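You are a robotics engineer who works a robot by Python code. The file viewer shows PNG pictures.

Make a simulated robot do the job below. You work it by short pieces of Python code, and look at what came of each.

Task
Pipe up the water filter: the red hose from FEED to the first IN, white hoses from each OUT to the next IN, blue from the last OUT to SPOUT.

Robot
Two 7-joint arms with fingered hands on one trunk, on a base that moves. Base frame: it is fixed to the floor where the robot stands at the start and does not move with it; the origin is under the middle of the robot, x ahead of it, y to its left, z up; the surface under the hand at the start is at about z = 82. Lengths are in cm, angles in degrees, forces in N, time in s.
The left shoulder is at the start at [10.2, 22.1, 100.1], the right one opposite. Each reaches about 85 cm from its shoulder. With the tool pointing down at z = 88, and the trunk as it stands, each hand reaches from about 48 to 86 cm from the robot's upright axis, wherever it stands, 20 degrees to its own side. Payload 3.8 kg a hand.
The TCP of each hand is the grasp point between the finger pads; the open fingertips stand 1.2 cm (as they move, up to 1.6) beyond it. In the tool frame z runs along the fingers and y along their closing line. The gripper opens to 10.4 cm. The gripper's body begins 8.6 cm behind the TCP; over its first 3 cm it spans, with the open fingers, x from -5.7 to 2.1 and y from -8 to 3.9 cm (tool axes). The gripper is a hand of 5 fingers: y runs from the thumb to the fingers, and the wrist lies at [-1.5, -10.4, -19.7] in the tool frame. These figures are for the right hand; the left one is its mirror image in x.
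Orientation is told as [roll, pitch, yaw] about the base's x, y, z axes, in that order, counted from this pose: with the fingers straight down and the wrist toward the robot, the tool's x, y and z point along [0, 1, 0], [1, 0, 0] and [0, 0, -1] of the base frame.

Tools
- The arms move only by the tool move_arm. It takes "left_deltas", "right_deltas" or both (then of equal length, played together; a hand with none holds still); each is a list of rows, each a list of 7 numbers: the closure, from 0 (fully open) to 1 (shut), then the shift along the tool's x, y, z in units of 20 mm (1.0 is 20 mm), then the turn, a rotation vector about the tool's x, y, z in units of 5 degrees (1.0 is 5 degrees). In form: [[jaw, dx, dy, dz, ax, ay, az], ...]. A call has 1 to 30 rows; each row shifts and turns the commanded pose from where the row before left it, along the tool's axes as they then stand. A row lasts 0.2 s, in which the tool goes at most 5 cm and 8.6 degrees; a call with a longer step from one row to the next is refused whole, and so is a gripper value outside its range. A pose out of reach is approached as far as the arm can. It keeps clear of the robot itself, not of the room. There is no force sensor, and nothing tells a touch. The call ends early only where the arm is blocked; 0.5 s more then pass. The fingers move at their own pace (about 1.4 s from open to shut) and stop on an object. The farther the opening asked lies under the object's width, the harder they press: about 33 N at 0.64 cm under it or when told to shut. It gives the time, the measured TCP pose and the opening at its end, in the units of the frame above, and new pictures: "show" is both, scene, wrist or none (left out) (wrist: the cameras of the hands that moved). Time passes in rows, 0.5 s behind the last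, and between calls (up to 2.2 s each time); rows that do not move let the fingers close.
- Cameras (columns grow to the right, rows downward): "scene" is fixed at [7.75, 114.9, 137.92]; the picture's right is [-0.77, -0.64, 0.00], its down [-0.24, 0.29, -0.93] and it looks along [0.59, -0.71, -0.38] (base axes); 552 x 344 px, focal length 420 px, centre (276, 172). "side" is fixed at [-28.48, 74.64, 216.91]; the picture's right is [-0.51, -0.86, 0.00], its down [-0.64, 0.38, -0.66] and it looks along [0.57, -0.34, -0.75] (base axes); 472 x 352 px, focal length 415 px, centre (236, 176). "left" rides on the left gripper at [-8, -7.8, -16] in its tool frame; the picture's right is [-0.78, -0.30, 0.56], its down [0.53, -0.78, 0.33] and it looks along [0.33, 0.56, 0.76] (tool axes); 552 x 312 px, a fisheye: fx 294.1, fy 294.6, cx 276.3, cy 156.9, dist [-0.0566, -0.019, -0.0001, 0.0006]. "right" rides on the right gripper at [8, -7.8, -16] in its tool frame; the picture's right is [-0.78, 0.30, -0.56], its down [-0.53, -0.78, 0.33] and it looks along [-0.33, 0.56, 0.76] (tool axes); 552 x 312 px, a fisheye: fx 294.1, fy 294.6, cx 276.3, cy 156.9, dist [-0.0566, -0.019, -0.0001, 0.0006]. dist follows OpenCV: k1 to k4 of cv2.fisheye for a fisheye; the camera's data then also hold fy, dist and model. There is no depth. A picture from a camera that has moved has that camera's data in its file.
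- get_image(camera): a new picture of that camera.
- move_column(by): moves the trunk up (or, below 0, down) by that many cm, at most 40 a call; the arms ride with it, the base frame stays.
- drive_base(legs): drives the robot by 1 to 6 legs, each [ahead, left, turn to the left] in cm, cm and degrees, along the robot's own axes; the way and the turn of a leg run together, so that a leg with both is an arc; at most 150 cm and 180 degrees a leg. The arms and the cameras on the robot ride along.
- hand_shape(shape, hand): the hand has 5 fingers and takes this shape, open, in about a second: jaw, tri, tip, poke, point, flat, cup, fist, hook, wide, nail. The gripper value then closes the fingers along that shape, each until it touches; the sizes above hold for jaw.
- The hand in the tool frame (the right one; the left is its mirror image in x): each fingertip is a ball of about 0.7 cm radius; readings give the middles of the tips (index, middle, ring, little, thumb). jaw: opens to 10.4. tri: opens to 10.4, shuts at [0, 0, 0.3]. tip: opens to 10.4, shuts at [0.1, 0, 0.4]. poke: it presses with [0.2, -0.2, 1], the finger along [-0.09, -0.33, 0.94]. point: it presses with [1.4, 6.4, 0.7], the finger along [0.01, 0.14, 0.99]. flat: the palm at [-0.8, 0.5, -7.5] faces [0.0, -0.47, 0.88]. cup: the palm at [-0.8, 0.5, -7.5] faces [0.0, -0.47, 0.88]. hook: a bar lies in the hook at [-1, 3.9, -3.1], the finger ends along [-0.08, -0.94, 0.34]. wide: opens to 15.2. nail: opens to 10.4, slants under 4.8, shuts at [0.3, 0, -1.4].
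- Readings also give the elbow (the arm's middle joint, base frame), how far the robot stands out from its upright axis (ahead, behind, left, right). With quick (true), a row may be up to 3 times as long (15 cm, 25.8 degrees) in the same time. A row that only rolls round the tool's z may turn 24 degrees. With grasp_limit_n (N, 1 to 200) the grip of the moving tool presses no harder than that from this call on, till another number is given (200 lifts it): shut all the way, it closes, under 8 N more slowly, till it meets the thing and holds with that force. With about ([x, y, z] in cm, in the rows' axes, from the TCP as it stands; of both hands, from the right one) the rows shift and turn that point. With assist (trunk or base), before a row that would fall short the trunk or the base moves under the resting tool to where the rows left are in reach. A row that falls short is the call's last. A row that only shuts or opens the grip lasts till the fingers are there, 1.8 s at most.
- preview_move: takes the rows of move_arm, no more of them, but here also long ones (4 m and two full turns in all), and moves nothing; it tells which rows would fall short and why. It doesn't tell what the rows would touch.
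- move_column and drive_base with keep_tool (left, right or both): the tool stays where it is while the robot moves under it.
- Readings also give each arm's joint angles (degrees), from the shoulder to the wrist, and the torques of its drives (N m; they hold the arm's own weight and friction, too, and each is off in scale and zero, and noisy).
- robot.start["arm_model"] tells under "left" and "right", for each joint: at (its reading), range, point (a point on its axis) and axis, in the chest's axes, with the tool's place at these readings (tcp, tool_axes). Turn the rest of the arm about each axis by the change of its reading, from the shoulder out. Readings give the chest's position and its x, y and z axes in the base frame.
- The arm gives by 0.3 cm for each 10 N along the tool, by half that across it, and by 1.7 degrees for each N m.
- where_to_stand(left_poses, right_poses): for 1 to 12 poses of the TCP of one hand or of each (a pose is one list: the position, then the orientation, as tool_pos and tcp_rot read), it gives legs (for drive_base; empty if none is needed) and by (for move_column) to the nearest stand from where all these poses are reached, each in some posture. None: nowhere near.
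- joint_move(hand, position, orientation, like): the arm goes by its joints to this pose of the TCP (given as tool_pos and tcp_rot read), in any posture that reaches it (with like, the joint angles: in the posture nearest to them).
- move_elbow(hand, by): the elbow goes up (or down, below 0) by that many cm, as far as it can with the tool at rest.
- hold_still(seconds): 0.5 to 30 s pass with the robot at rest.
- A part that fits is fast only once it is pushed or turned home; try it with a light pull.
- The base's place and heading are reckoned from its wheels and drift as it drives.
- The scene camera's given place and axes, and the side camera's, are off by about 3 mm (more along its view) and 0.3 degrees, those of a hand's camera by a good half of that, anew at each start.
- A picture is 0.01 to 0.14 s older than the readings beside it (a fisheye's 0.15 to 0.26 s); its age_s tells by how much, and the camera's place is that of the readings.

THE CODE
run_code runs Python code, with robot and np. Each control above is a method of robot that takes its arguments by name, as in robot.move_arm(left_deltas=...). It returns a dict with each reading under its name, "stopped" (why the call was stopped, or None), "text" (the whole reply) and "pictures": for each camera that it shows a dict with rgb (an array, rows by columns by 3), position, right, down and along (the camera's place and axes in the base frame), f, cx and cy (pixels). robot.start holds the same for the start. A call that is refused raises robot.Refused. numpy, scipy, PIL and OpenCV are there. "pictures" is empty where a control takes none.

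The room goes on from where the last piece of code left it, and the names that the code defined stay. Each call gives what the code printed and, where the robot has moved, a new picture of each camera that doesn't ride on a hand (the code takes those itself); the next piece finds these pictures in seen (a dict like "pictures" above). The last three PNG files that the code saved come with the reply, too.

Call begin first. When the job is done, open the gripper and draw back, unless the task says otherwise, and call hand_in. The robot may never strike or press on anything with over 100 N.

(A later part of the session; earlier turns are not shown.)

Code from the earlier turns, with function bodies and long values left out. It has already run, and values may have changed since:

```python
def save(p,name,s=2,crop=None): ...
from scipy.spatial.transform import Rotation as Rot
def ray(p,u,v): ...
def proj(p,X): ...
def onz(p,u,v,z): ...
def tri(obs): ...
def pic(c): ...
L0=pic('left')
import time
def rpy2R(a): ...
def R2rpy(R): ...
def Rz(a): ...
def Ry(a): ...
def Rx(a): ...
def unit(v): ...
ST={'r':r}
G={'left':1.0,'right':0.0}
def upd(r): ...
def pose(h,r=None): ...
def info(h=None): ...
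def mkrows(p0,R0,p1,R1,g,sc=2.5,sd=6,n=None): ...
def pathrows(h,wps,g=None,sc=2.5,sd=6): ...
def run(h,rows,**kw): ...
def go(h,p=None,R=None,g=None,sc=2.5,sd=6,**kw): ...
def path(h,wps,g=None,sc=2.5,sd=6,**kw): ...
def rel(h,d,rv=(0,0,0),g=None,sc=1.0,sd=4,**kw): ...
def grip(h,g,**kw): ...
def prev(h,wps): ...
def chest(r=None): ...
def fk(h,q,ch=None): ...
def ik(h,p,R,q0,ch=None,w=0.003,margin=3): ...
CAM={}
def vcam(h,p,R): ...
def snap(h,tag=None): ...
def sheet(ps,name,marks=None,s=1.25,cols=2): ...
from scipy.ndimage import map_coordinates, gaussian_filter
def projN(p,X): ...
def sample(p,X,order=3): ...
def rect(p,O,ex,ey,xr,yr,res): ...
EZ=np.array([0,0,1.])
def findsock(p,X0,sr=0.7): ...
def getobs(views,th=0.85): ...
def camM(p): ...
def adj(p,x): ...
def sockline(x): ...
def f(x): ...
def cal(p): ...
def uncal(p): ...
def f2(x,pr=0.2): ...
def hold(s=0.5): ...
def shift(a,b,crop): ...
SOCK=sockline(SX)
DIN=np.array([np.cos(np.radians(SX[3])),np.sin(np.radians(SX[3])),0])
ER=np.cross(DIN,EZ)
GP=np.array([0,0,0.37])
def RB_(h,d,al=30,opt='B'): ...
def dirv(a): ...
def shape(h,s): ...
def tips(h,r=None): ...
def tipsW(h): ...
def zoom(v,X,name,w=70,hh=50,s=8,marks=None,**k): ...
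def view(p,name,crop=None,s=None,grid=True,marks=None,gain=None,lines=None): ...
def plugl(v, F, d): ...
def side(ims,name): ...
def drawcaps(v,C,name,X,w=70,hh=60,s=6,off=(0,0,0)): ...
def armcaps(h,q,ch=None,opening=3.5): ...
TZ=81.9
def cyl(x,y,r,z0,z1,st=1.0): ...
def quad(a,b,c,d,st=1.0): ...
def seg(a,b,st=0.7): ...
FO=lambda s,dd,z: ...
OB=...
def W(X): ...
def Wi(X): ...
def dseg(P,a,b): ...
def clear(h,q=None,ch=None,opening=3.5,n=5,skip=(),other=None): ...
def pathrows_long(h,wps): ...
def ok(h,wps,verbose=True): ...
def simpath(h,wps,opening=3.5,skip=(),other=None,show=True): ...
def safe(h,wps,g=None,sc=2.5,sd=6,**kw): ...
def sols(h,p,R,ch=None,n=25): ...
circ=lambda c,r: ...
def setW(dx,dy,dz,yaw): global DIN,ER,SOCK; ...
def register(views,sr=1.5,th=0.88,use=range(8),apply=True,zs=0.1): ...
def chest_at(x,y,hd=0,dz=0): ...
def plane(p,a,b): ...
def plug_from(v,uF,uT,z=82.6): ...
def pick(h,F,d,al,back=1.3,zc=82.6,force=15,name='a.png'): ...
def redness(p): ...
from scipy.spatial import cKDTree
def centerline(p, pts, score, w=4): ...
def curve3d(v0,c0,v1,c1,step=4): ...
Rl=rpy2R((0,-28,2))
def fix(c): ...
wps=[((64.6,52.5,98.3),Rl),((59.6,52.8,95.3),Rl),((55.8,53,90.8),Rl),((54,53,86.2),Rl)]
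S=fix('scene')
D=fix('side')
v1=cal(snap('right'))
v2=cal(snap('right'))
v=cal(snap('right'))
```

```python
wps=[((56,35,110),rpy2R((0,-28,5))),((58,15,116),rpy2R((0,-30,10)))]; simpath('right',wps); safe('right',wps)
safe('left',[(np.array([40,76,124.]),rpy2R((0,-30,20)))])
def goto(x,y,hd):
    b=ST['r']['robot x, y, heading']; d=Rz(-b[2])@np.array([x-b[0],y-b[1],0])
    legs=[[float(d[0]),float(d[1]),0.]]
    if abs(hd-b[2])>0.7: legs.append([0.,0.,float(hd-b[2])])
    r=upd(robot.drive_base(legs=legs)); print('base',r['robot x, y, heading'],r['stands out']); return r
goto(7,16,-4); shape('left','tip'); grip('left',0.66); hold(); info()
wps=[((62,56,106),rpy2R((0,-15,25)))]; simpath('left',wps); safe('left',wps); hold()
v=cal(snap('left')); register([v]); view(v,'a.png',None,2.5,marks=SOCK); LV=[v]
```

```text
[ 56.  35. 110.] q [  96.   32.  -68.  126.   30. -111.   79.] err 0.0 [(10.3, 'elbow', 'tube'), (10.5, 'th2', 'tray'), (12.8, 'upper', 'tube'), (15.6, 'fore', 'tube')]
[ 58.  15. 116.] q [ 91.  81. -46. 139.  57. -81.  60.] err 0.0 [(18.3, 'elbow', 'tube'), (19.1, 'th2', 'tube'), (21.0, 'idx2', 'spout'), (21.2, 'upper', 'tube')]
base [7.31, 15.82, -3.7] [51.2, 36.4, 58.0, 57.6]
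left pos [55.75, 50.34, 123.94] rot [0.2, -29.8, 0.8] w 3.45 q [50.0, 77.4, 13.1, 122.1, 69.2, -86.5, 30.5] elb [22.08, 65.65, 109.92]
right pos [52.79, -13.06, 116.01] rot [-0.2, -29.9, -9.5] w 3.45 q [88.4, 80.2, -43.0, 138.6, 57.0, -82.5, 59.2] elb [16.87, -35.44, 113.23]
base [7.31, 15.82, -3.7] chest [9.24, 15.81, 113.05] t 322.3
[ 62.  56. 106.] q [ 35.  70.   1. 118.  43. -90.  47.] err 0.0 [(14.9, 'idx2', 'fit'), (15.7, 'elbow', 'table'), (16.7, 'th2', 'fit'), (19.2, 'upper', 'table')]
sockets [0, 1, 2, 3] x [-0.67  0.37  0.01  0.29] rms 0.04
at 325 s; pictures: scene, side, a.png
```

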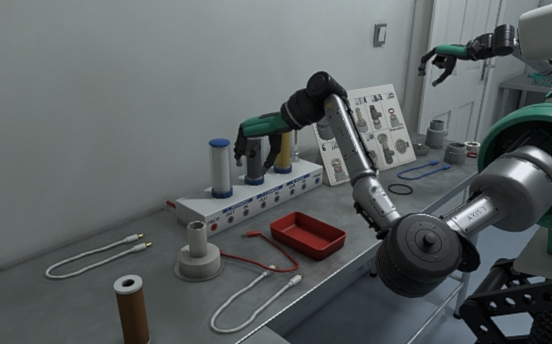

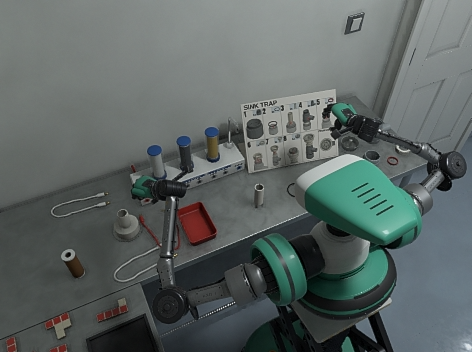

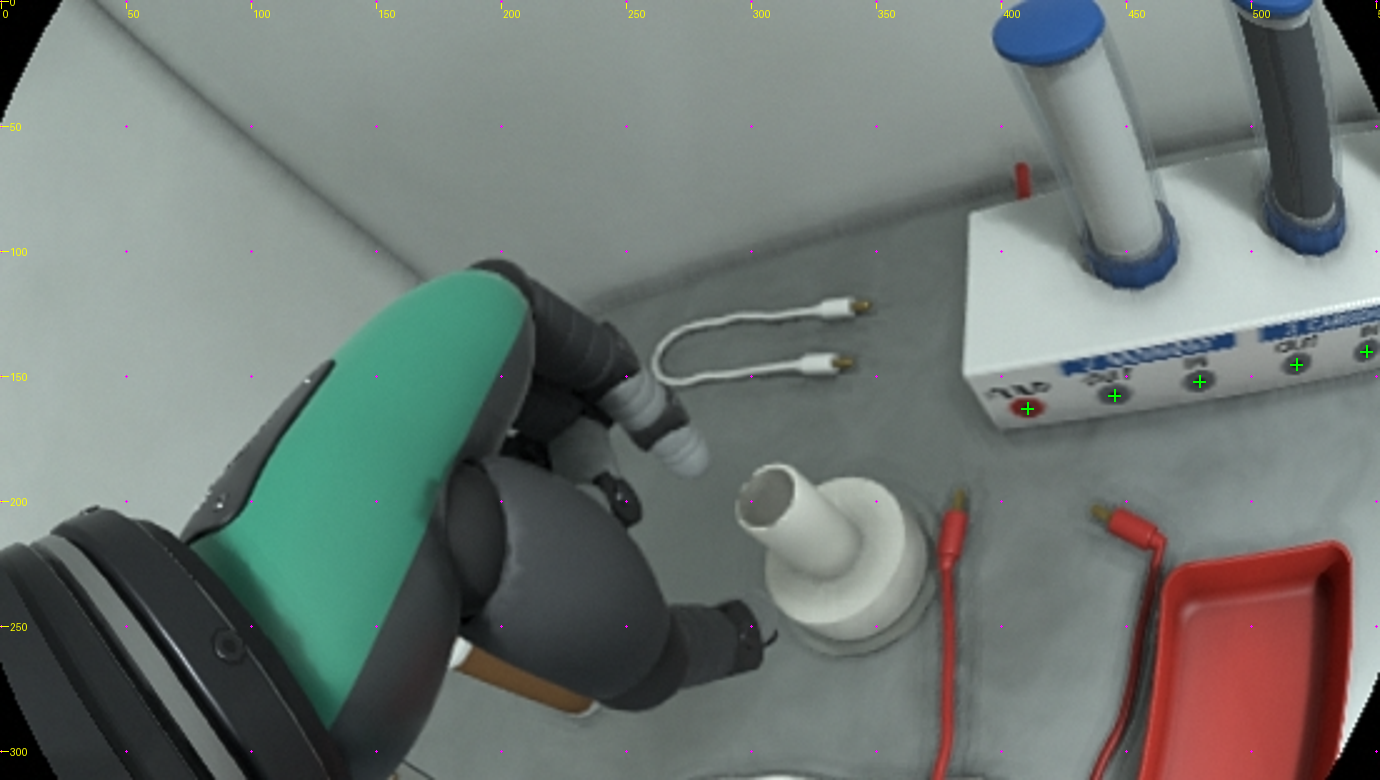

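```python
Rq=RB_('left',dirv(0),30)
wps=[((63,57,95),Rq)]; simpath('left',wps); safe('left',wps); hold(); info('left'); v=cal(snap('left')); LV.append(v); view(v,'a.png',None,2.5,marks=SOCK)
print([onz(LV[0],*u,82.6) for u in [(384,197),(382,204),(379,221),(378.5,260),(377,305),(437,203),(444,206),(460,214)]])
```

```text
[63. 57. 95.] q [  31.   49.   -6.  115.   10. -109.  108.] err 0.0 [(6.5, 'idx2', 'fit'), (8.1, 'idx1', 'fit'), (9.6, 'curl', 'fit'), (12.8, 'th2', 'fit')]
left pos [62.98, 57.17, 94.97] rot [-30.0, 0.2, 90.1] w 3.45 q [30.6, 49.2, -5.5, 114.8, 10.4, -108.7, 108.1] elb [25.58, 58.69, 95.46]
base [7.31, 15.82, -3.7] chest [9.11, 15.8, 113.1] t 328.7
[array([74.63, 57.85, 82.6 ]), array([73.53, 58.13, 82.6 ]), array([70.89, 58.47, 82.6 ]), array([65.04, 58.06, 82.6 ]), array([58.66, 57.47, 82.6 ]), array([72.23, 49.63, 82.6 ]), array([71.59, 48.61, 82.6 ]), array([70.  , 46.32, 82.6 ])]
at 329 s; pictures: scene, side, a.png
```

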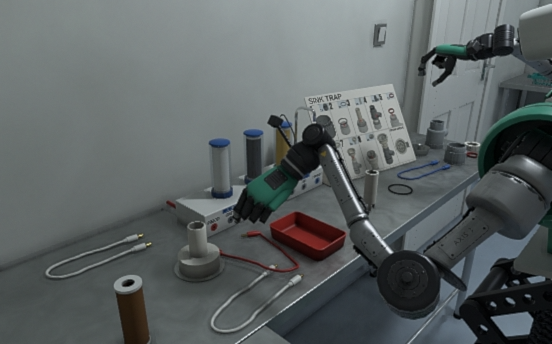

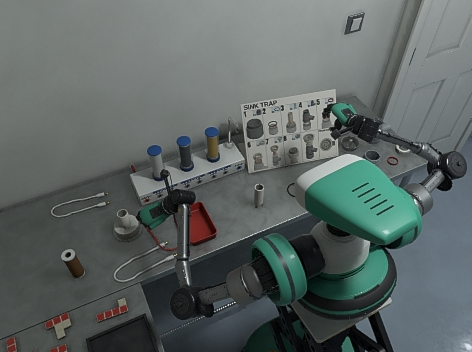

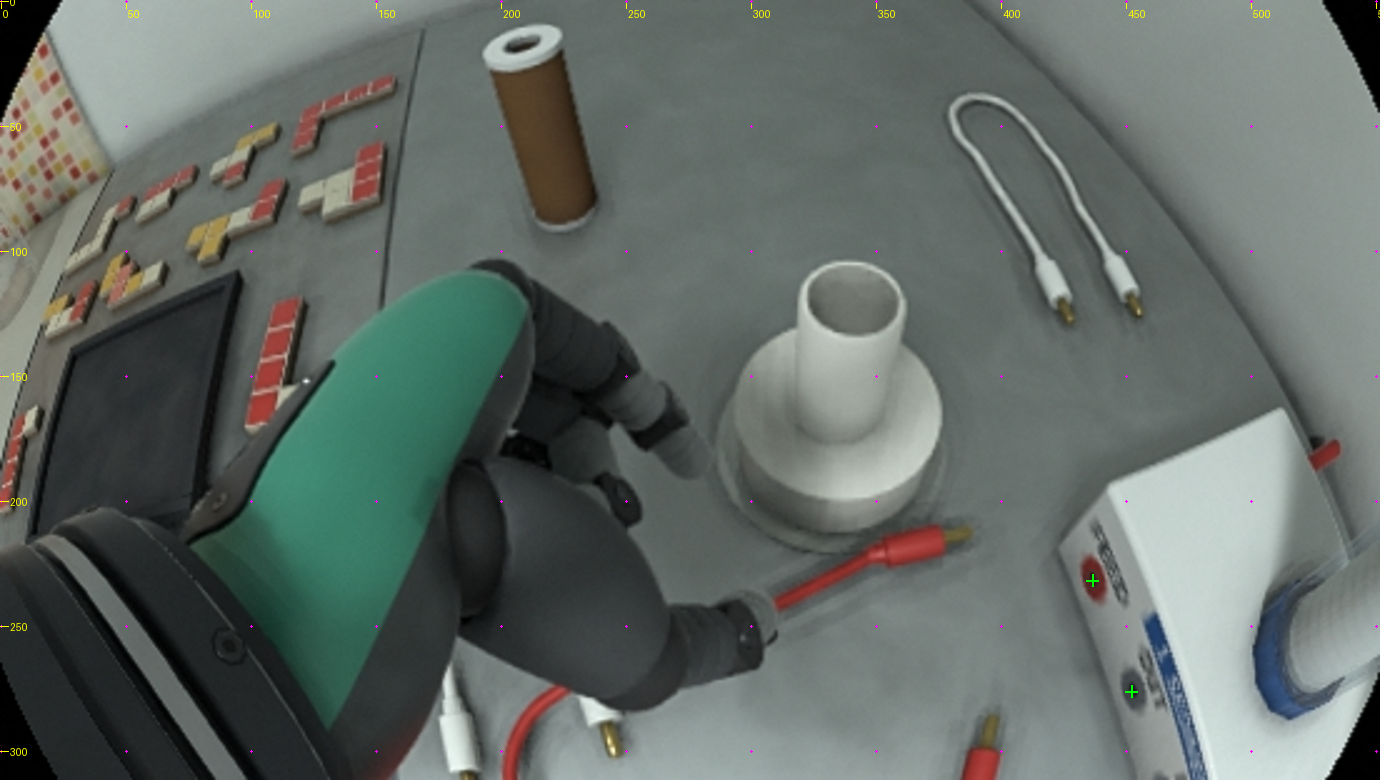

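```python
print(tri([(LV[0],382,204),(LV[1],377,215.5)]),tri([(LV[0],378.3,228),(LV[1],348,222)]))
H=np.array([64.8,58.05,82.65]); grip('left',0.78)
wps=[(H-Rq@GP+[0,0,2.5],Rq)]; simpath('left',wps+[(H-Rq@GP,Rq)],opening=2.2); safe('left',wps,sc=1.5); hold(); v1=cal(snap('left'))
zoom(v1,H,'a.png',80,60,7,marks=[H,*[np.r_[t[:2],82.6] for t in tipsW('left')[[0,4]]]],gain=1); info('left'); print(clear('left'))
```

```text
(array([73.39, 58.  , 82.9 ]), [0.16, 0.19]) (array([70.67, 59.28, 80.53]), [0.31, 0.37])
[64.61 58.05 85.47] q [ 23.  47.  -9. 107.   5. -95. 113.] err 0.0 [(2.1, 'idx2', 'fit'), (3.0, 'idx1', 'fit'), (4.1, 'curl', 'table'), (5.8, 'th2', 'fit')]
[64.61 58.05 82.97] q [ 21.  46. -10. 105.   4. -92. 115.] err 0.0 [(1.6, 'curl', 'table'), (2.1, 'idx2', 'fit'), (2.2, 'idx1', 'fit')]
left pos [64.57, 57.98, 85.46] rot [-30.0, 0.2, 90.1] w 2.11 q [23.2, 47.1, -9.2, 107.3, 5.8, -95.5, 114.1] elb [23.67, 57.91, 93.78]
base [7.31, 15.82, -3.7] chest [9.12, 15.81, 113.06] t 331.9
[(1.8, 'idx2', 'fit'), (2.8, 'idx1', 'fit'), (4.1, 'curl', 'table'), (4.3, 'curl', 'fit'), (5.4, 'idx1', 'table')]
at 332 s; pictures: scene, side, a.png
```

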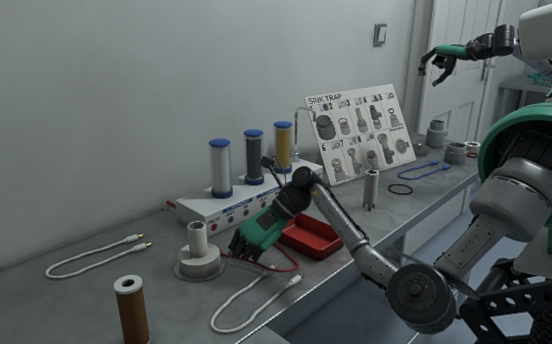

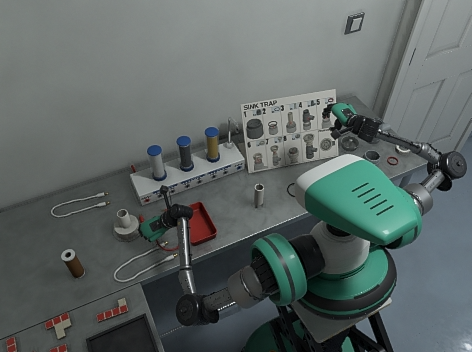

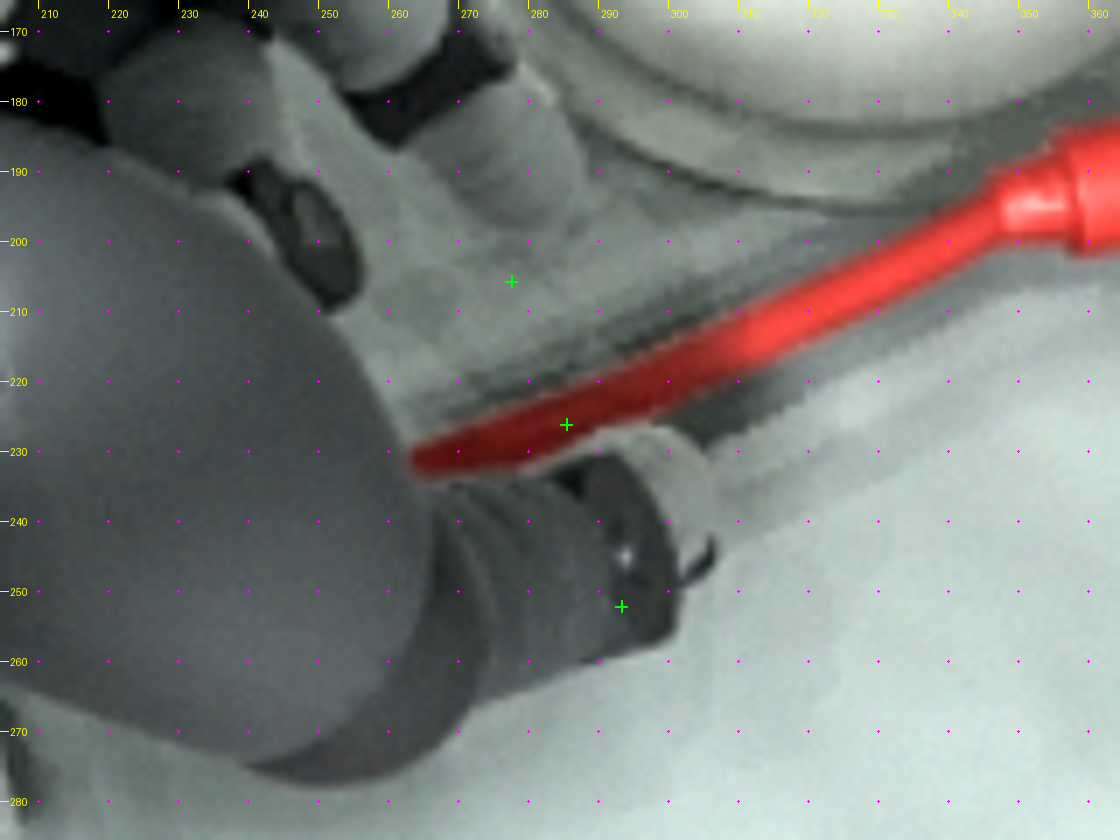

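```python
go('left',H-Rq@GP+[0,0.1,0.05],Rq,sc=0.6); grip('left',0.97,grasp_limit_n=6); hold(); info('left'); v1=cal(snap('left'))
rel('left',[0,0,0.25],sc=0.3); rel('left',[-0.5,-5.8,0],rv=(0,0,-8),sc=0.5); hold(1); v2=cal(snap('left')); info('left')
side([zoom(k,(330,215),None,90,70,3.8,gain=1) for k in (v1,v2)],'a.png'); zoom(fix('side'),(64,52,84),'b.png',55,55,7,gain=1)
```

```text
left pos [64.75, 58.1, 83.19] rot [-30.1, -0.2, 90.1] w 0.47 q [21.3, 46.2, -9.9, 105.5, 3.8, -92.4, 115.4] elb [22.98, 57.81, 93.04]
base [7.31, 15.82, -3.7] chest [9.12, 15.73, 112.99] t 334.5
left pos [64.15, 52.4, 83.22] rot [-30.0, -0.5, 82.1] w 0.17 q [20.9, 45.6, -13.9, 111.8, 3.6, -92.8, 114.1] elb [22.85, 57.21, 92.2]
base [7.31, 15.82, -3.7] chest [9.06, 15.68, 112.98] t 339.2
at 339 s; pictures: scene, side, a.png, b.png
```

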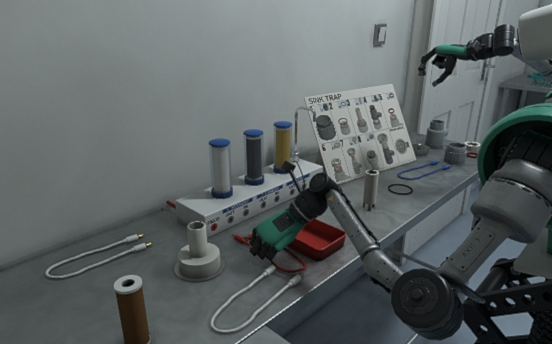

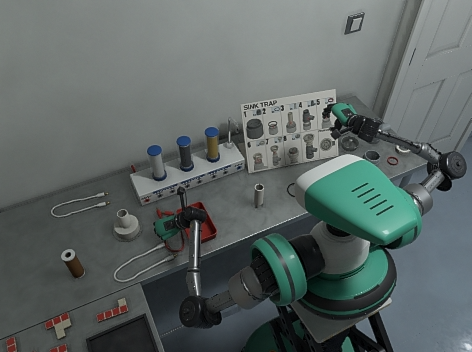

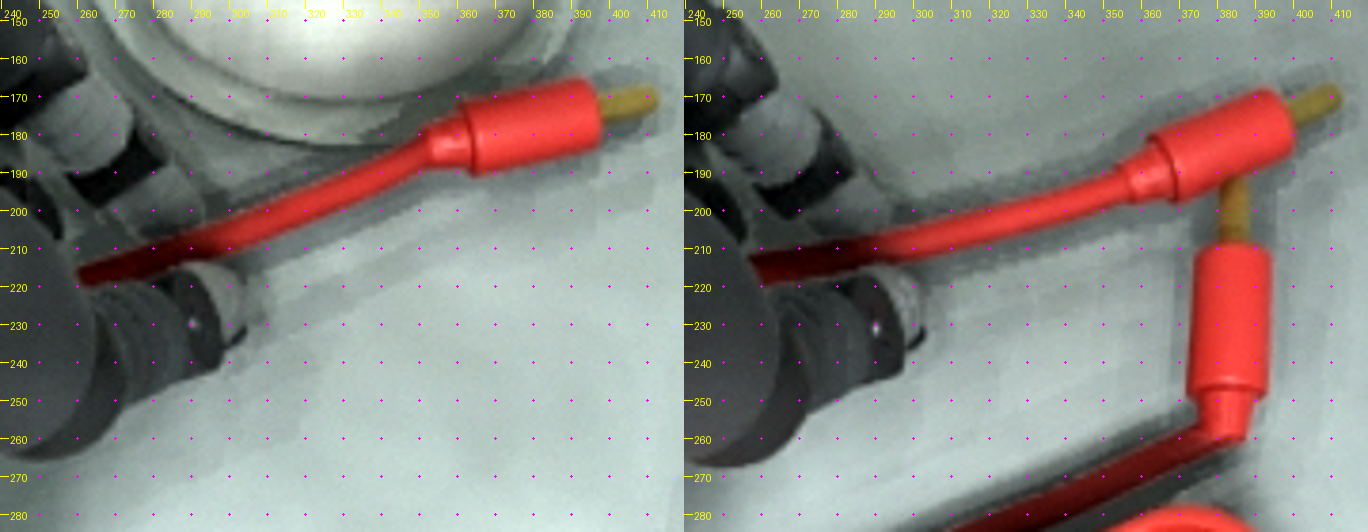

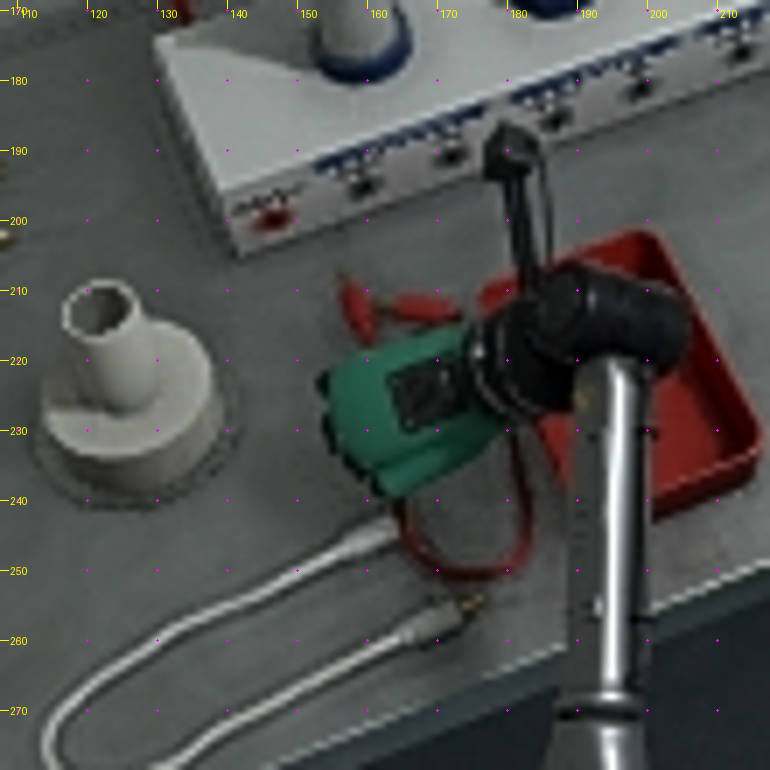

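```python
rel('left',[0.5,2.0,0],rv=(0,0,3),sc=0.4); hold(1); v1=cal(snap('left'))
grip('left',0.8); hold(1.5); v2=cal(snap('left')); rel('left',[0,0,3],sc=0.8); hold(2); v3=cal(snap('left')); info('left')
side([zoom(k,(345,215),None,75,70,3,gain=1) for k in (v1,v2,v3)],'a.png')
```

```text
left pos [64.68, 54.33, 86.22] rot [-30.0, -0.3, 84.8] w 2.27 q [23.9, 45.9, -11.2, 111.2, 5.2, -96.5, 111.9] elb [23.81, 57.46, 93.05]
base [7.31, 15.82, -3.7] chest [9.07, 15.68, 112.98] t 347.9
at 348 s; pictures: scene, side, a.png
```

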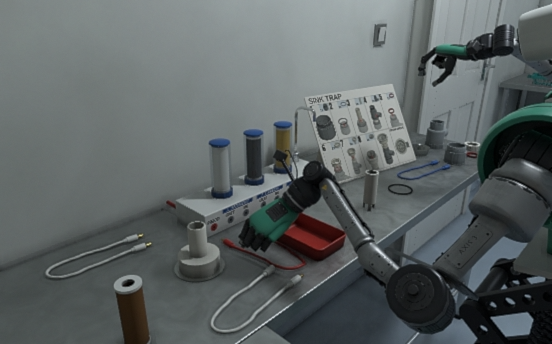

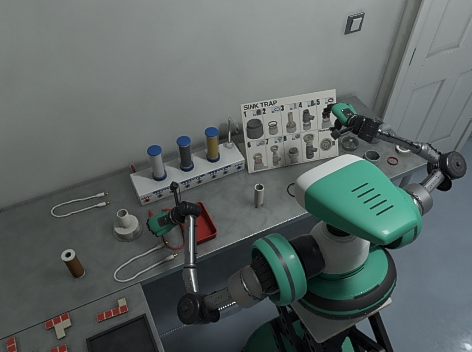

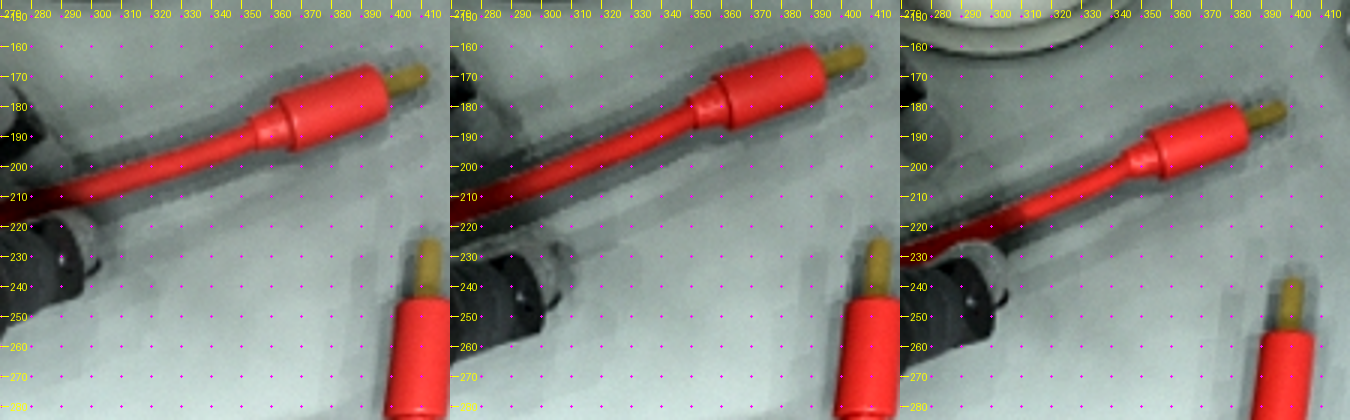

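```python
PZ=82.65
def dsig(a,b): return unit(np.r_[(a-b)[:2],0])
F=onz(v3,383.5,186,PZ); B=onz(v3,355,196.7,PZ); d=dsig(F,B); print(F,d)
def hover(h,F,d,al=30,back=1.3,hgt=3.0,g=0.72,name='a.png',opt='B',sc=1.5):
    R=RB_(h,d,al,opt); pc=F-back*d; tgt=pc-R@GP
    if G[h]!=g: grip(h,g)
    simpath(h,[(tgt+[0,0,hgt],R),(tgt,R)],opening=2.8); safe(h,[(tgt+[0,0,hgt],R)],sc=sc); hold()
    v=cal(snap(h)); zoom(v,pc+0.7*d,name,55,40,10,lines=plugl(v,F,d),gain=1); return v
v=hover('left',F,d)
```

```text
[73.68 54.28 82.65] [ 1.  -0.1  0. ]
[72.2  54.43 85.97] q [ 40.  39. -18.  92.   2. -90. 107.] err 0.0 [(2.2, 'idx2', 'fit'), (2.3, 'idx1', 'fit'), (2.6, 'curl', 'fit')]
[72.2  54.43 82.97] q [ 37.  38. -19.  90.   1. -87. 109.] err 0.0 [(0.7, 'idx1', 'fit'), (1.1, 'idx2', 'fit'), (1.6, 'curl', 'fit')]
at 351 s; pictures: scene, side, a.png
```

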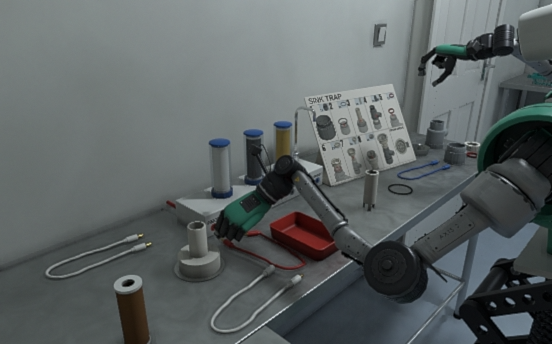

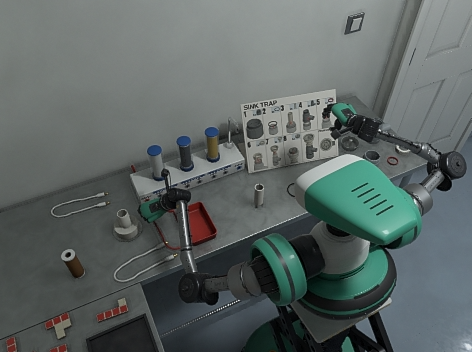

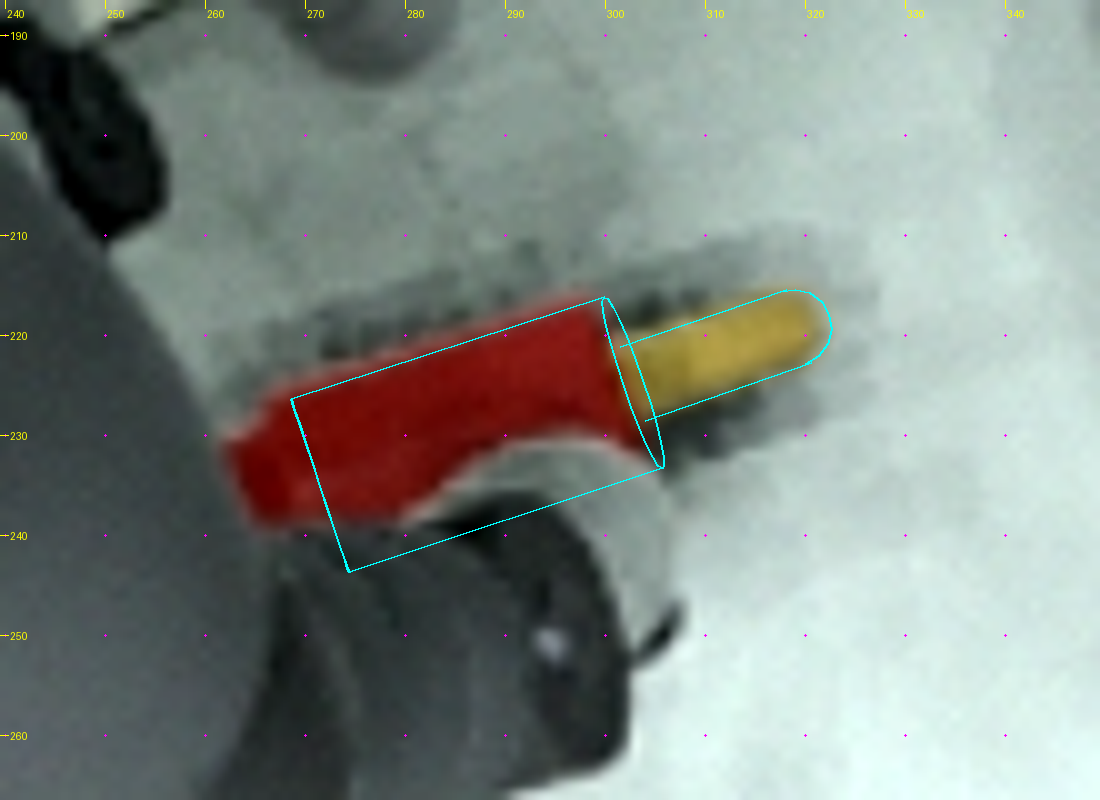

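```python
CAM['left']=(np.array([-7.95,-7.8,-16.0]),CAM['left'][1])
def insR(h,al=30): return RB_(h,DIN,al)
def ins_tcp(h,si,gap,al=30,back=1.3): return SOCK[si]-DIN*(gap+back)-insR(h,al)@GP   # gap: body front to face
def visible(o,X,Cs,skip=()):
    m=1e9; S=np.linspace(o,X,60)[3:]
    for C in Cs:
        for k,(a,b,r) in C.items():
            if k in skip: continue
            m=min(m,dseg(S,a,b).min()-r)
    return m
def pixray(h,u,v):
    c=dict(L0); c['position']=np.zeros(3); c['right'],c['down'],c['along']=np.eye(3); return ray(c,u,v)[1]
def obs_pose(h,cp,X,u,v,roll):
    a=pixray(h,u,v); b=unit(X-cp)
    e1=unit(np.cross(a,[0,1,0])); A=np.array([a,e1,np.cross(a,e1)]).T
    f1=unit(np.cross(b,-EZ)); f1=Rot.from_rotvec(b*np.radians(roll)).apply(f1); Bm=np.array([b,f1,np.cross(b,f1)]).T
    M=Bm@A.T; R=M@CAM[h][1].T; return cp-R@CAM[h][0],R
def quickclear(h,p,R,others,q0):
    # hand-only test before any IK
    m=-1 if h=='left' else 1
    pts=np.array([[0,0,0],[-3,2,-4],[0,-4,-5],[-1.5,-1,-9],[-1.5,-6,-14],[-1.5,-10.4,-19.7],[8,-8,-16.5]])*[m,1,1]@R.T+p
    if pts[:,2].min()<TZ+5: return False
    if OBT.query(Wi(pts))[0].min()<5: return False
    for C in others:
        for a,b,r in C.values():
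            if dseg(pts,a,b).min()-r<5.5: return False
    return True
def search_obs(h,X,others,box,n=6000,keep=8,minc=2.5,seed=0,q0=None,ch=None,maxik=120):
    global OBT; OBT=cKDTree(np.concatenate(list(OB.values())))
    rng=np.random.default_rng(seed); cand=[]; q0=np.array(ST['r'][h+'_joint angles']) if q0 is None else q0
    sh=fk(h,q0,ch)[2][1]
    for i in range(n):
        cp=rng.uniform(box[0],box[1]); u=rng.uniform(40,215); v=rng.uniform(35,280)
        if h=='left': u=552-u
        if np.hypot(u-276,v-157)>245: continue
        p,R=obs_pose(h,cp,X,u,v,rng.uniform(-180,180))
        if R[2,2]>0.25: continue
        w=p+R@np.array([-1.5*(1 if h=='right' else -1),-10.4,-19.7])
        if np.linalg.norm(w-sh)>60.5: continue
        if not quickclear(h,p,R,others,q0): continue
        if visible(cp,X,others)<0.25: continue
        if OBT.query(Wi(np.linspace(cp,X,30)[:-9]))[0].min()<1.0: continue
        l=X-cp; cand.append((np.linalg.norm(l)/np.sqrt(1-unit(l)[2]**2),p,R,cp,(u,v)))
    cand.sort(key=lambda c:c[0]); out=[]
    for sc,p,R,cp,uv in cand[:maxik]:
        q,e=ik(h,p,R,q0,ch,margin=6)
        if e>0.3: continue
        cl=min(clear(h,q,ch,opening=0,n=1,other=C)[0] for C in others)
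        if cl[0]<minc: continue
        out.append((p,R,q)); print(len(out)-1,round(sc,1),'cam',cp.round(),'tcp',p.round(),R2rpy(R).round(),'uv',np.round(uv),'q',q.round(),cl)
        if len(out)>=keep: break
    print(len(cand),'candidates'); return out
def caps_at(h,p,R,opening=1.4):
    q,e=ik(h,p,R,np.array(ST['r'][h+'_joint angles'])); return armcaps(h,q,None,opening)
oth=[caps_at('left',ins_tcp('left',0,1.8),insR('left')),armcaps('left',ST['r']['left_joint angles'])]
t0=time.time(); O=search_obs('right',SOCK[0]-DIN*0.5,oth,([55,12,87],[75,40,105]),n=15000); print(time.time()-t0)
```

```text
0 32.7 cam [59. 29. 93.] tcp [ 75.  37. 102.] [-82. -33. 106.] uv [54. 97.] q [ 63.  -8. -55.  60.  -2.   6. -17.] (2.5, 'fore', 'tube')
1 34.7 cam [61. 24. 91.] tcp [ 74.  35. 101.] [-90. -15. 112.] uv [108.  54.] q [ 68.   1. -66.  65.  -5.   7. -20.] (2.6, 'fore', 'tube')
2 35.4 cam [57. 28. 94.] tcp [ 73.  36. 101.] [-74. -39. 102.] uv [ 62. 123.] q [ 61.  -4. -56.  68.  -6.   0.  -5.] (2.5, 'fore', 'tube')
3 36.0 cam [64. 21. 91.] tcp [ 74.  34. 103.] [-95. -29. 135.] uv [ 41. 120.] q [ 78.  -1. -75.  44.  11.  45. -10.] (4.4, 'fore', 'tube')
4 36.9 cam [65. 19. 88.] tcp [ 68.  34. 101.] [-100.  -16.  150.] uv [ 43. 177.] q [ 79.  -0. -81.  42.   5.  62. -14.] (3.3, 'cam', 'table')
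5 37.2 cam [65. 19. 89.] tcp [ 74.  33. 100.] [-91. -24. 135.] uv [ 79. 122.] q [ 79.  -1. -79.  40.   8.  48.  -8.] (4.1, 'cam', 'table')
6 37.3 cam [72. 18. 93.] tcp [63. 36. 92.] [-93.  52. 171.] uv [ 76. 180.] q [ 68. -10. -43.  45.  92. -80. 147.] (3.6, 'cam', 'box')
7 37.5 cam [59. 23. 93.] tcp [ 72.  36. 100.] [-70. -51. 124.] uv [ 83. 225.] q [ 78.  -1. -78.  47.  15.  37.  15.] (2.8, 'fore', 'tube')
735 candidates
11.145105600357056
at 351 s; pictures: none, as the robot has not moved
```

```python
def yellow(p):
    a=p['rgb'].astype(np.float32); R_,G_,B_=a[...,0],a[...,1],a[...,2]
    return (np.minimum(R_,G_)-B_)/(0.5*(R_+G_)+15)
def findpin(v,F,d,it=3):
    # returns image tip-sphere centre, image point at the body's front, fitted by yellow silhouette
    Y=yellow(v); a=proj(v,F); b=proj(v,F+1.3*unit(d)); r=0.3/np.linalg.norm(F+d-v['position'])*v['f']
    for _ in range(it):
        t=unit(b-a); n=np.array([-t[1],t[0]]); L=np.linalg.norm(b-a)
        ss=np.linspace(0.3*L,0.95*L,10); oo=np.linspace(-r-4,r+4,61)
        P=a+ss[:,None,None]*t+oo[None,:,None]*n; val=map_coordinates(Y,[P[...,1],P[...,0]],order=3)
        bg=np.median(np.r_[val[:,:5],val[:,-5:]]); pk=np.percentile(val,75); th=bg+0.5*(pk-bg); cs=[]
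        for row in val:
            i=np.where(row>th)[0]
            if len(i)<2 or i[0]==0 or i[-1]==len(oo)-1: cs.append(np.nan); continue
            l=np.interp(th,[row[i[0]-1],row[i[0]]],[oo[i[0]-1],oo[i[0]]]); h_=np.interp(th,[row[i[-1]+1],row[i[-1]]],[oo[i[-1]+1],oo[i[-1]]]); cs.append((l+h_)/2)
        cs=np.array(cs); g=~np.isnan(cs)
        if g.sum()<4: return None
        k=np.polyfit(ss[g],cs[g],1); a,b=a+k[1]*n,a+L*t+np.polyval(k,L)*n; t=unit(b-a); n=np.array([-t[1],t[0]])
        s2=np.linspace(L-3,L+r+7,80); P=a+s2[:,None,None]*t+np.linspace(-1,1,3)[None,:,None]*n
        row=map_coordinates(Y,[P[...,1],P[...,0]],order=3).mean(1); i=np.where(row>th)[0]
        if len(i)==0: sh=-3
        elif i[-1]==len(s2)-1: sh=7
        else: i=i[-1]; sh=np.interp(th,[row[i+1],row[i]],[s2[i+1],s2[i]])-r-L
        a=a+sh*t; b=b+sh*t
    return b,a
Ri=insR('left'); p0=pose('left')[0]; TV=[]
for dp in [(2.5,-1.5,1.5),(-5,-2,1.5),(-5,-9,4),(2.5,-9,4),(0,0,0)]:
    safe('left',[(p0+dp,Ri)],sc=2); hold(); TV.append(cal(snap('left')))
ob=[];so={0:[],1:[],2:[]}
for v in TV:
    r_=findpin(v,F,d)
    if r_ is not None: ob.append((v,*r_[0]))
    for si in so:
        uv,sc,_=findsock(v,SOCK[si],0.6)
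        if sc>0.8 and uv[1]<303: so[si].append((v,*uv))
print('pin',len(ob),tri(ob))
for si in so: print(si,len(so[si]),tri(so[si]) if len(so[si])>1 else None,SOCK[si])
side([zoom(o[0],o[1:],None,30,30,4.5,marks=[o[1:]],grid=False) for o in ob],'a.png'); side([zoom(o[0],o[1:],None,30,30,4.5,marks=[o[1:]],grid=False) for o in so[0]],'b.png')
```

```text
pin 4 (array([74.88, 54.22, 82.36]), [0.87, 0.22, 0.23, 1.39])
0 3 (array([78.67, 53.15, 84.06]), [0.55, 0.3, 0.58]) [78.48 53.02 84.26]
1 4 (array([78.17, 47.63, 84.21]), [0.74, 0.22, 0.1, 1.08]) [78.04 47.54 84.26]
2 2 (array([77.81, 42.22, 84.05]), [0.08, 0.12]) [77.61 42.16 84.26]
at 359 s; pictures: scene, side, a.png, b.png
```

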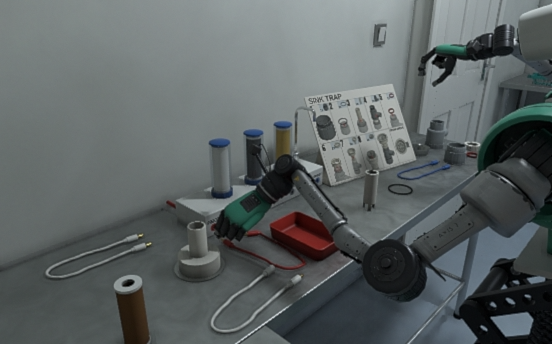

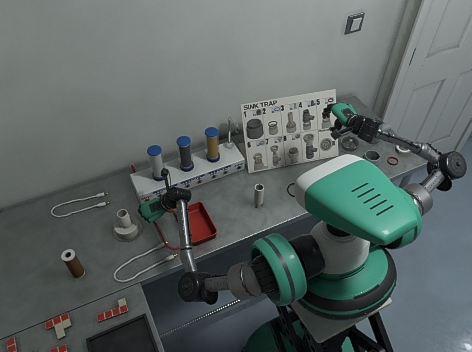

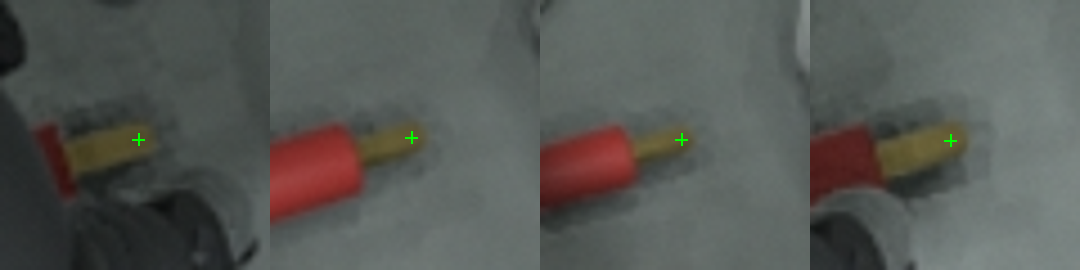

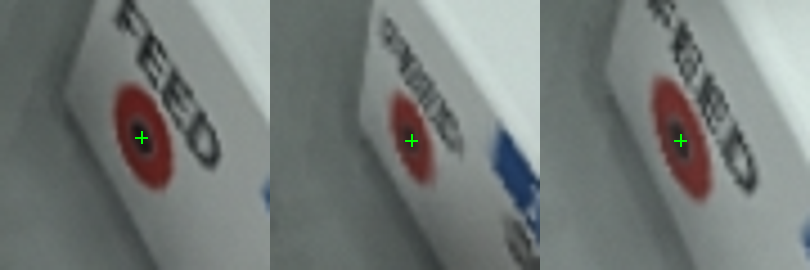

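```python
v=TV[-1]; b,a=findpin(v,F,d); PZ=82.6
T=onz(v,*b,PZ); d=dsig(T,onz(v,*a,PZ)); F=T-1.3*d; print(F,d,np.degrees(np.arctan2(d[1],d[0])))
d=dirv(-5.5); F=T-1.3*d
def pick(h,F,d,al,back=1.3,zc=82.6,force=12,name='a.png',opt='B',lift=1.6):
    R=RB_(h,d,al,opt); pc=F-back*d; pc[2]=zc; tgt=pc-R@GP
    go(h,tgt+[0,0,0.9],R,sc=1.0); hold()
    rel(h,tgt-pose(h)[0],sc=0.3); hold(); v1=cal(snap(h)); print('tgt',tgt,'at',pose(h)[0],'tips',tipsW(h)[[0,4]].ravel())
    if G[h]<0.76: grip(h,0.76)
    grip(h,1.0,grasp_limit_n=force); hold(); v2=cal(snap(h)); print('w',ST['r'][h+'_width'],tips(h)[[0,4]].ravel())
    rel(h,[0,0,lift],sc=0.4); hold(); v3=cal(snap(h)); print('w',ST['r'][h+'_width'],tips(h)[[0,4]].ravel(),pose(h)[0])
    c=(292,212) if h=='left' else (260,212)
    side([zoom(v1,c,None,45,35,5,lines=plugl(v1,F,d),gain=1),zoom(v2,c,None,45,35,5,lines=plugl(v2,F,d),gain=1),zoom(v3,c,None,45,35,5,gain=1)],name)
    return v1,v2,v3
vv=pick('left',F,d,30,zc=82.55)
```

```text
[73.44 54.25 82.6 ] [ 0.99 -0.12  0.  ] -6.751309824283126
tgt [71.96 54.36 82.87] at [71.96 54.31 83.1 ] tips [72.38 56.31 82.69 71.95 52.21 82.85]
w 0.89 [-0.16  0.92  0.39 -0.29 -1.46  0.3 ]
w 0.63 [-0.11  1.14  0.55  0.03 -1.4   0.3 ] [71.89 54.37 84.44]
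at 367 s; pictures: scene, side, a.png
```

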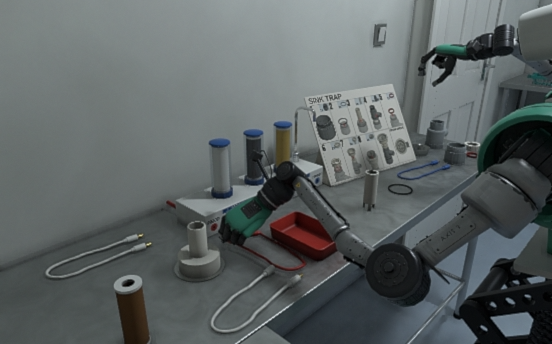

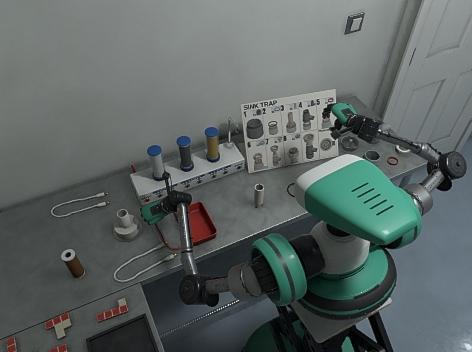

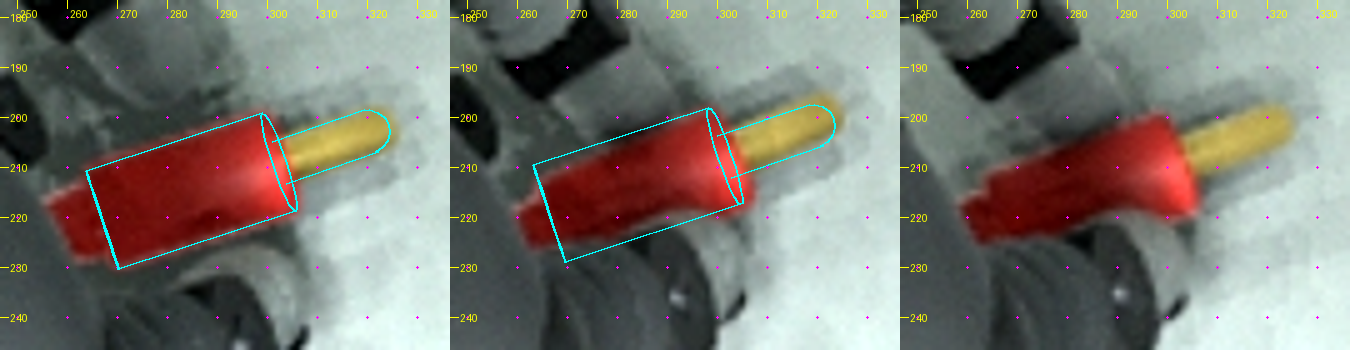

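```python
SZ=84.2
IH={}
def inhand(h,v,dz):
    p,R=v['tcp']; zp=p[2]-dz
    if h in IH: T0,d0=p+R@IH[h][0],R@IH[h][1]
    else:
        d0=unit(np.r_[(R[:,0]*(1 if h=='right' else -1))[:2],0]); T0=np.r_[(p+R@GP+2.65*d0)[:2],zp]
    b,a=findpin(v,T0-1.3*d0,d0); T=onz(v,*b,zp); d=dsig(T,onz(v,*a,zp)); IH[h]=(R.T@(T-p),R.T@d)
    return T,d,b,a
def measure(h,si,dz,name='a.png',sockfix=None):
    hold(0.5); v=cal(snap(h)); T,d,b,a=inhand(h,v,dz)
    S0_=np.r_[SOCK[si][:2],SZ]; uv,sc,_=findsock(v,S0_,0.7); S=onz(v,*uv,SZ) if sockfix is None else sockfix
    e=T-S; print(f'tip gap {-(e@DIN)-0.3:.2f} right {e@ER:.2f} up {e[2]:.2f} yaw {np.degrees(np.arctan2(np.cross(DIN,d)[2],DIN@d)):.1f} sockscore {sc:.2f}',S-S0_,'w',ST['r'][h+'_width'],'pin px',b,a)
    ring=[S+1.08*(np.cos(t)*ER+np.sin(t)*EZ) for t in np.linspace(0,2*np.pi,30)]
    im=zoom(v,(T+S)/2-0.8*DIN,name,48,36,9,lines=plugl(v,T-1.3*d,d)+[ring,[S,S-DIN*1.0]],gain=1)
    return dict(v=v,T=T,d=d,S=S,e=e,im=im)
DZ=0.57; IH.pop('left',None)
T,d,b,a=inhand('left',vv[2],DZ); print(T,d,IH['left'])
tgt=np.r_[SOCK[0][:2],SZ]-DIN*0.9
yaw=-np.degrees(np.arctan2(np.cross(DIN,d)[2],DIN@d)); p,R=pose('left'); R1=Rz(yaw)@R
go('left',tgt-R1@IH['left'][0],R1,sc=0.8); m=measure('left',0,DZ); info('left')
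```

```text
[74.7  54.12 83.87] [ 1.   -0.07  0.  ] (array([-2.17,  0.03,  1.9 ]), array([-0.87,  0.03,  0.5 ]))
tip gap 0.63 right 0.17 up 0.16 yaw 0.7 sockscore 0.84 [0.21 0.15 0.  ] w 0.77 pin px [320.85 201.11] [303.23 207.93]
left pos [74.93, 53.33, 84.93] rot [-29.7, -0.1, 83.8] w 0.77 q [44.4, 35.4, -21.9, 84.6, 0.6, -87.4, 107.1] elb [31.63, 52.79, 93.92]
base [7.31, 15.82, -3.7] chest [9.17, 15.83, 113.01] t 368.4
at 368 s; pictures: scene, side, a.png
```

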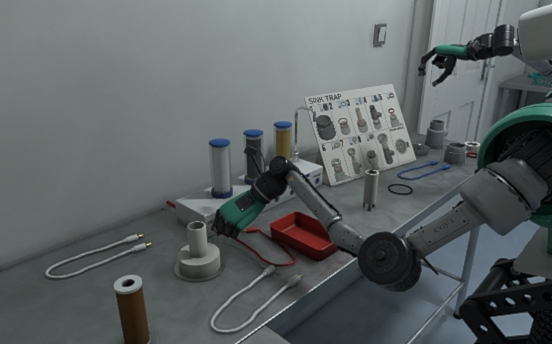

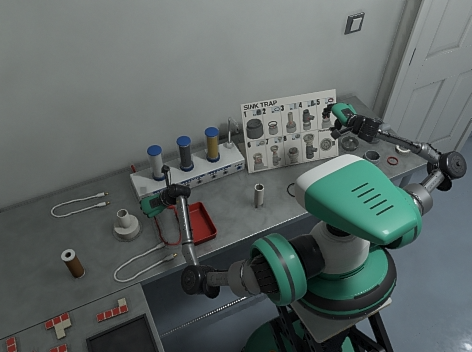

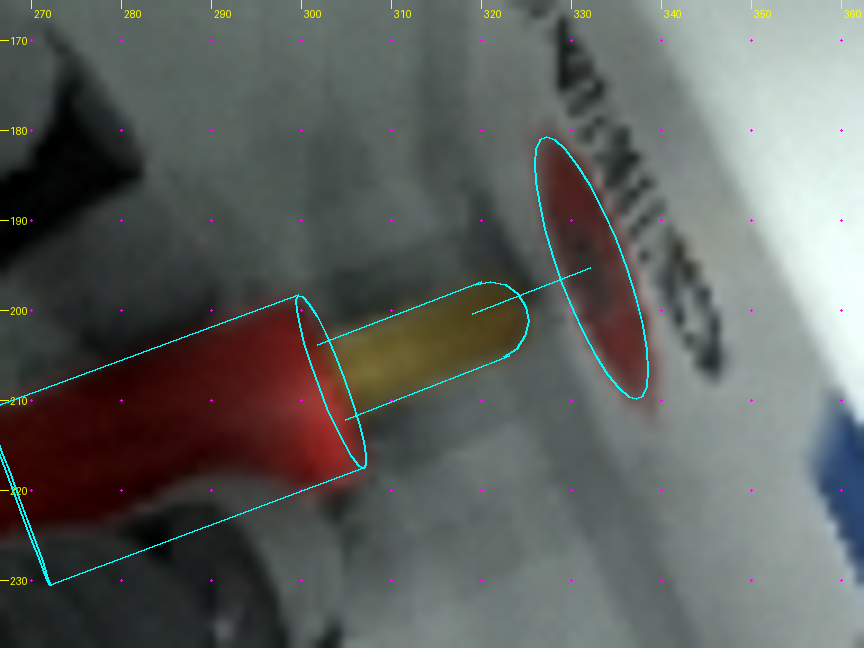

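```python
def nudge(h,f=0,r=0,u=0,sc=0.25,rv=(0,0,0),**k): return rel(h,DIN*f+ER*r+EZ*u,rv=rv,sc=sc,**k)
nudge('left',0.35,-0.17,-0.14); m1=measure('left',0,DZ,None); print(pose('left')[0])
nudge('left',0.0+0.3,-m1['e']@ER,0); m2=measure('left',0,DZ,None,m1['S']); print(pose('left')[0])
side([m1['im'],m2['im']],'a.png')
```

```text
tip gap 0.32 right 0.04 up -0.08 yaw 1.2 sockscore 0.89 [0.15 0.08 0.  ] w 0.77 pin px [320.4  201.25] [302.84 208.21]
[75.3  53.4  84.69]
tip gap -0.14 right -0.28 up -0.05 yaw -0.0 sockscore 0.78 [0.15 0.08 0.  ] w 0.77 pin px [323.53 200.15] [305.83 206.81]
[75.56 53.53 84.72]
at 371 s; pictures: scene, side, a.png
```

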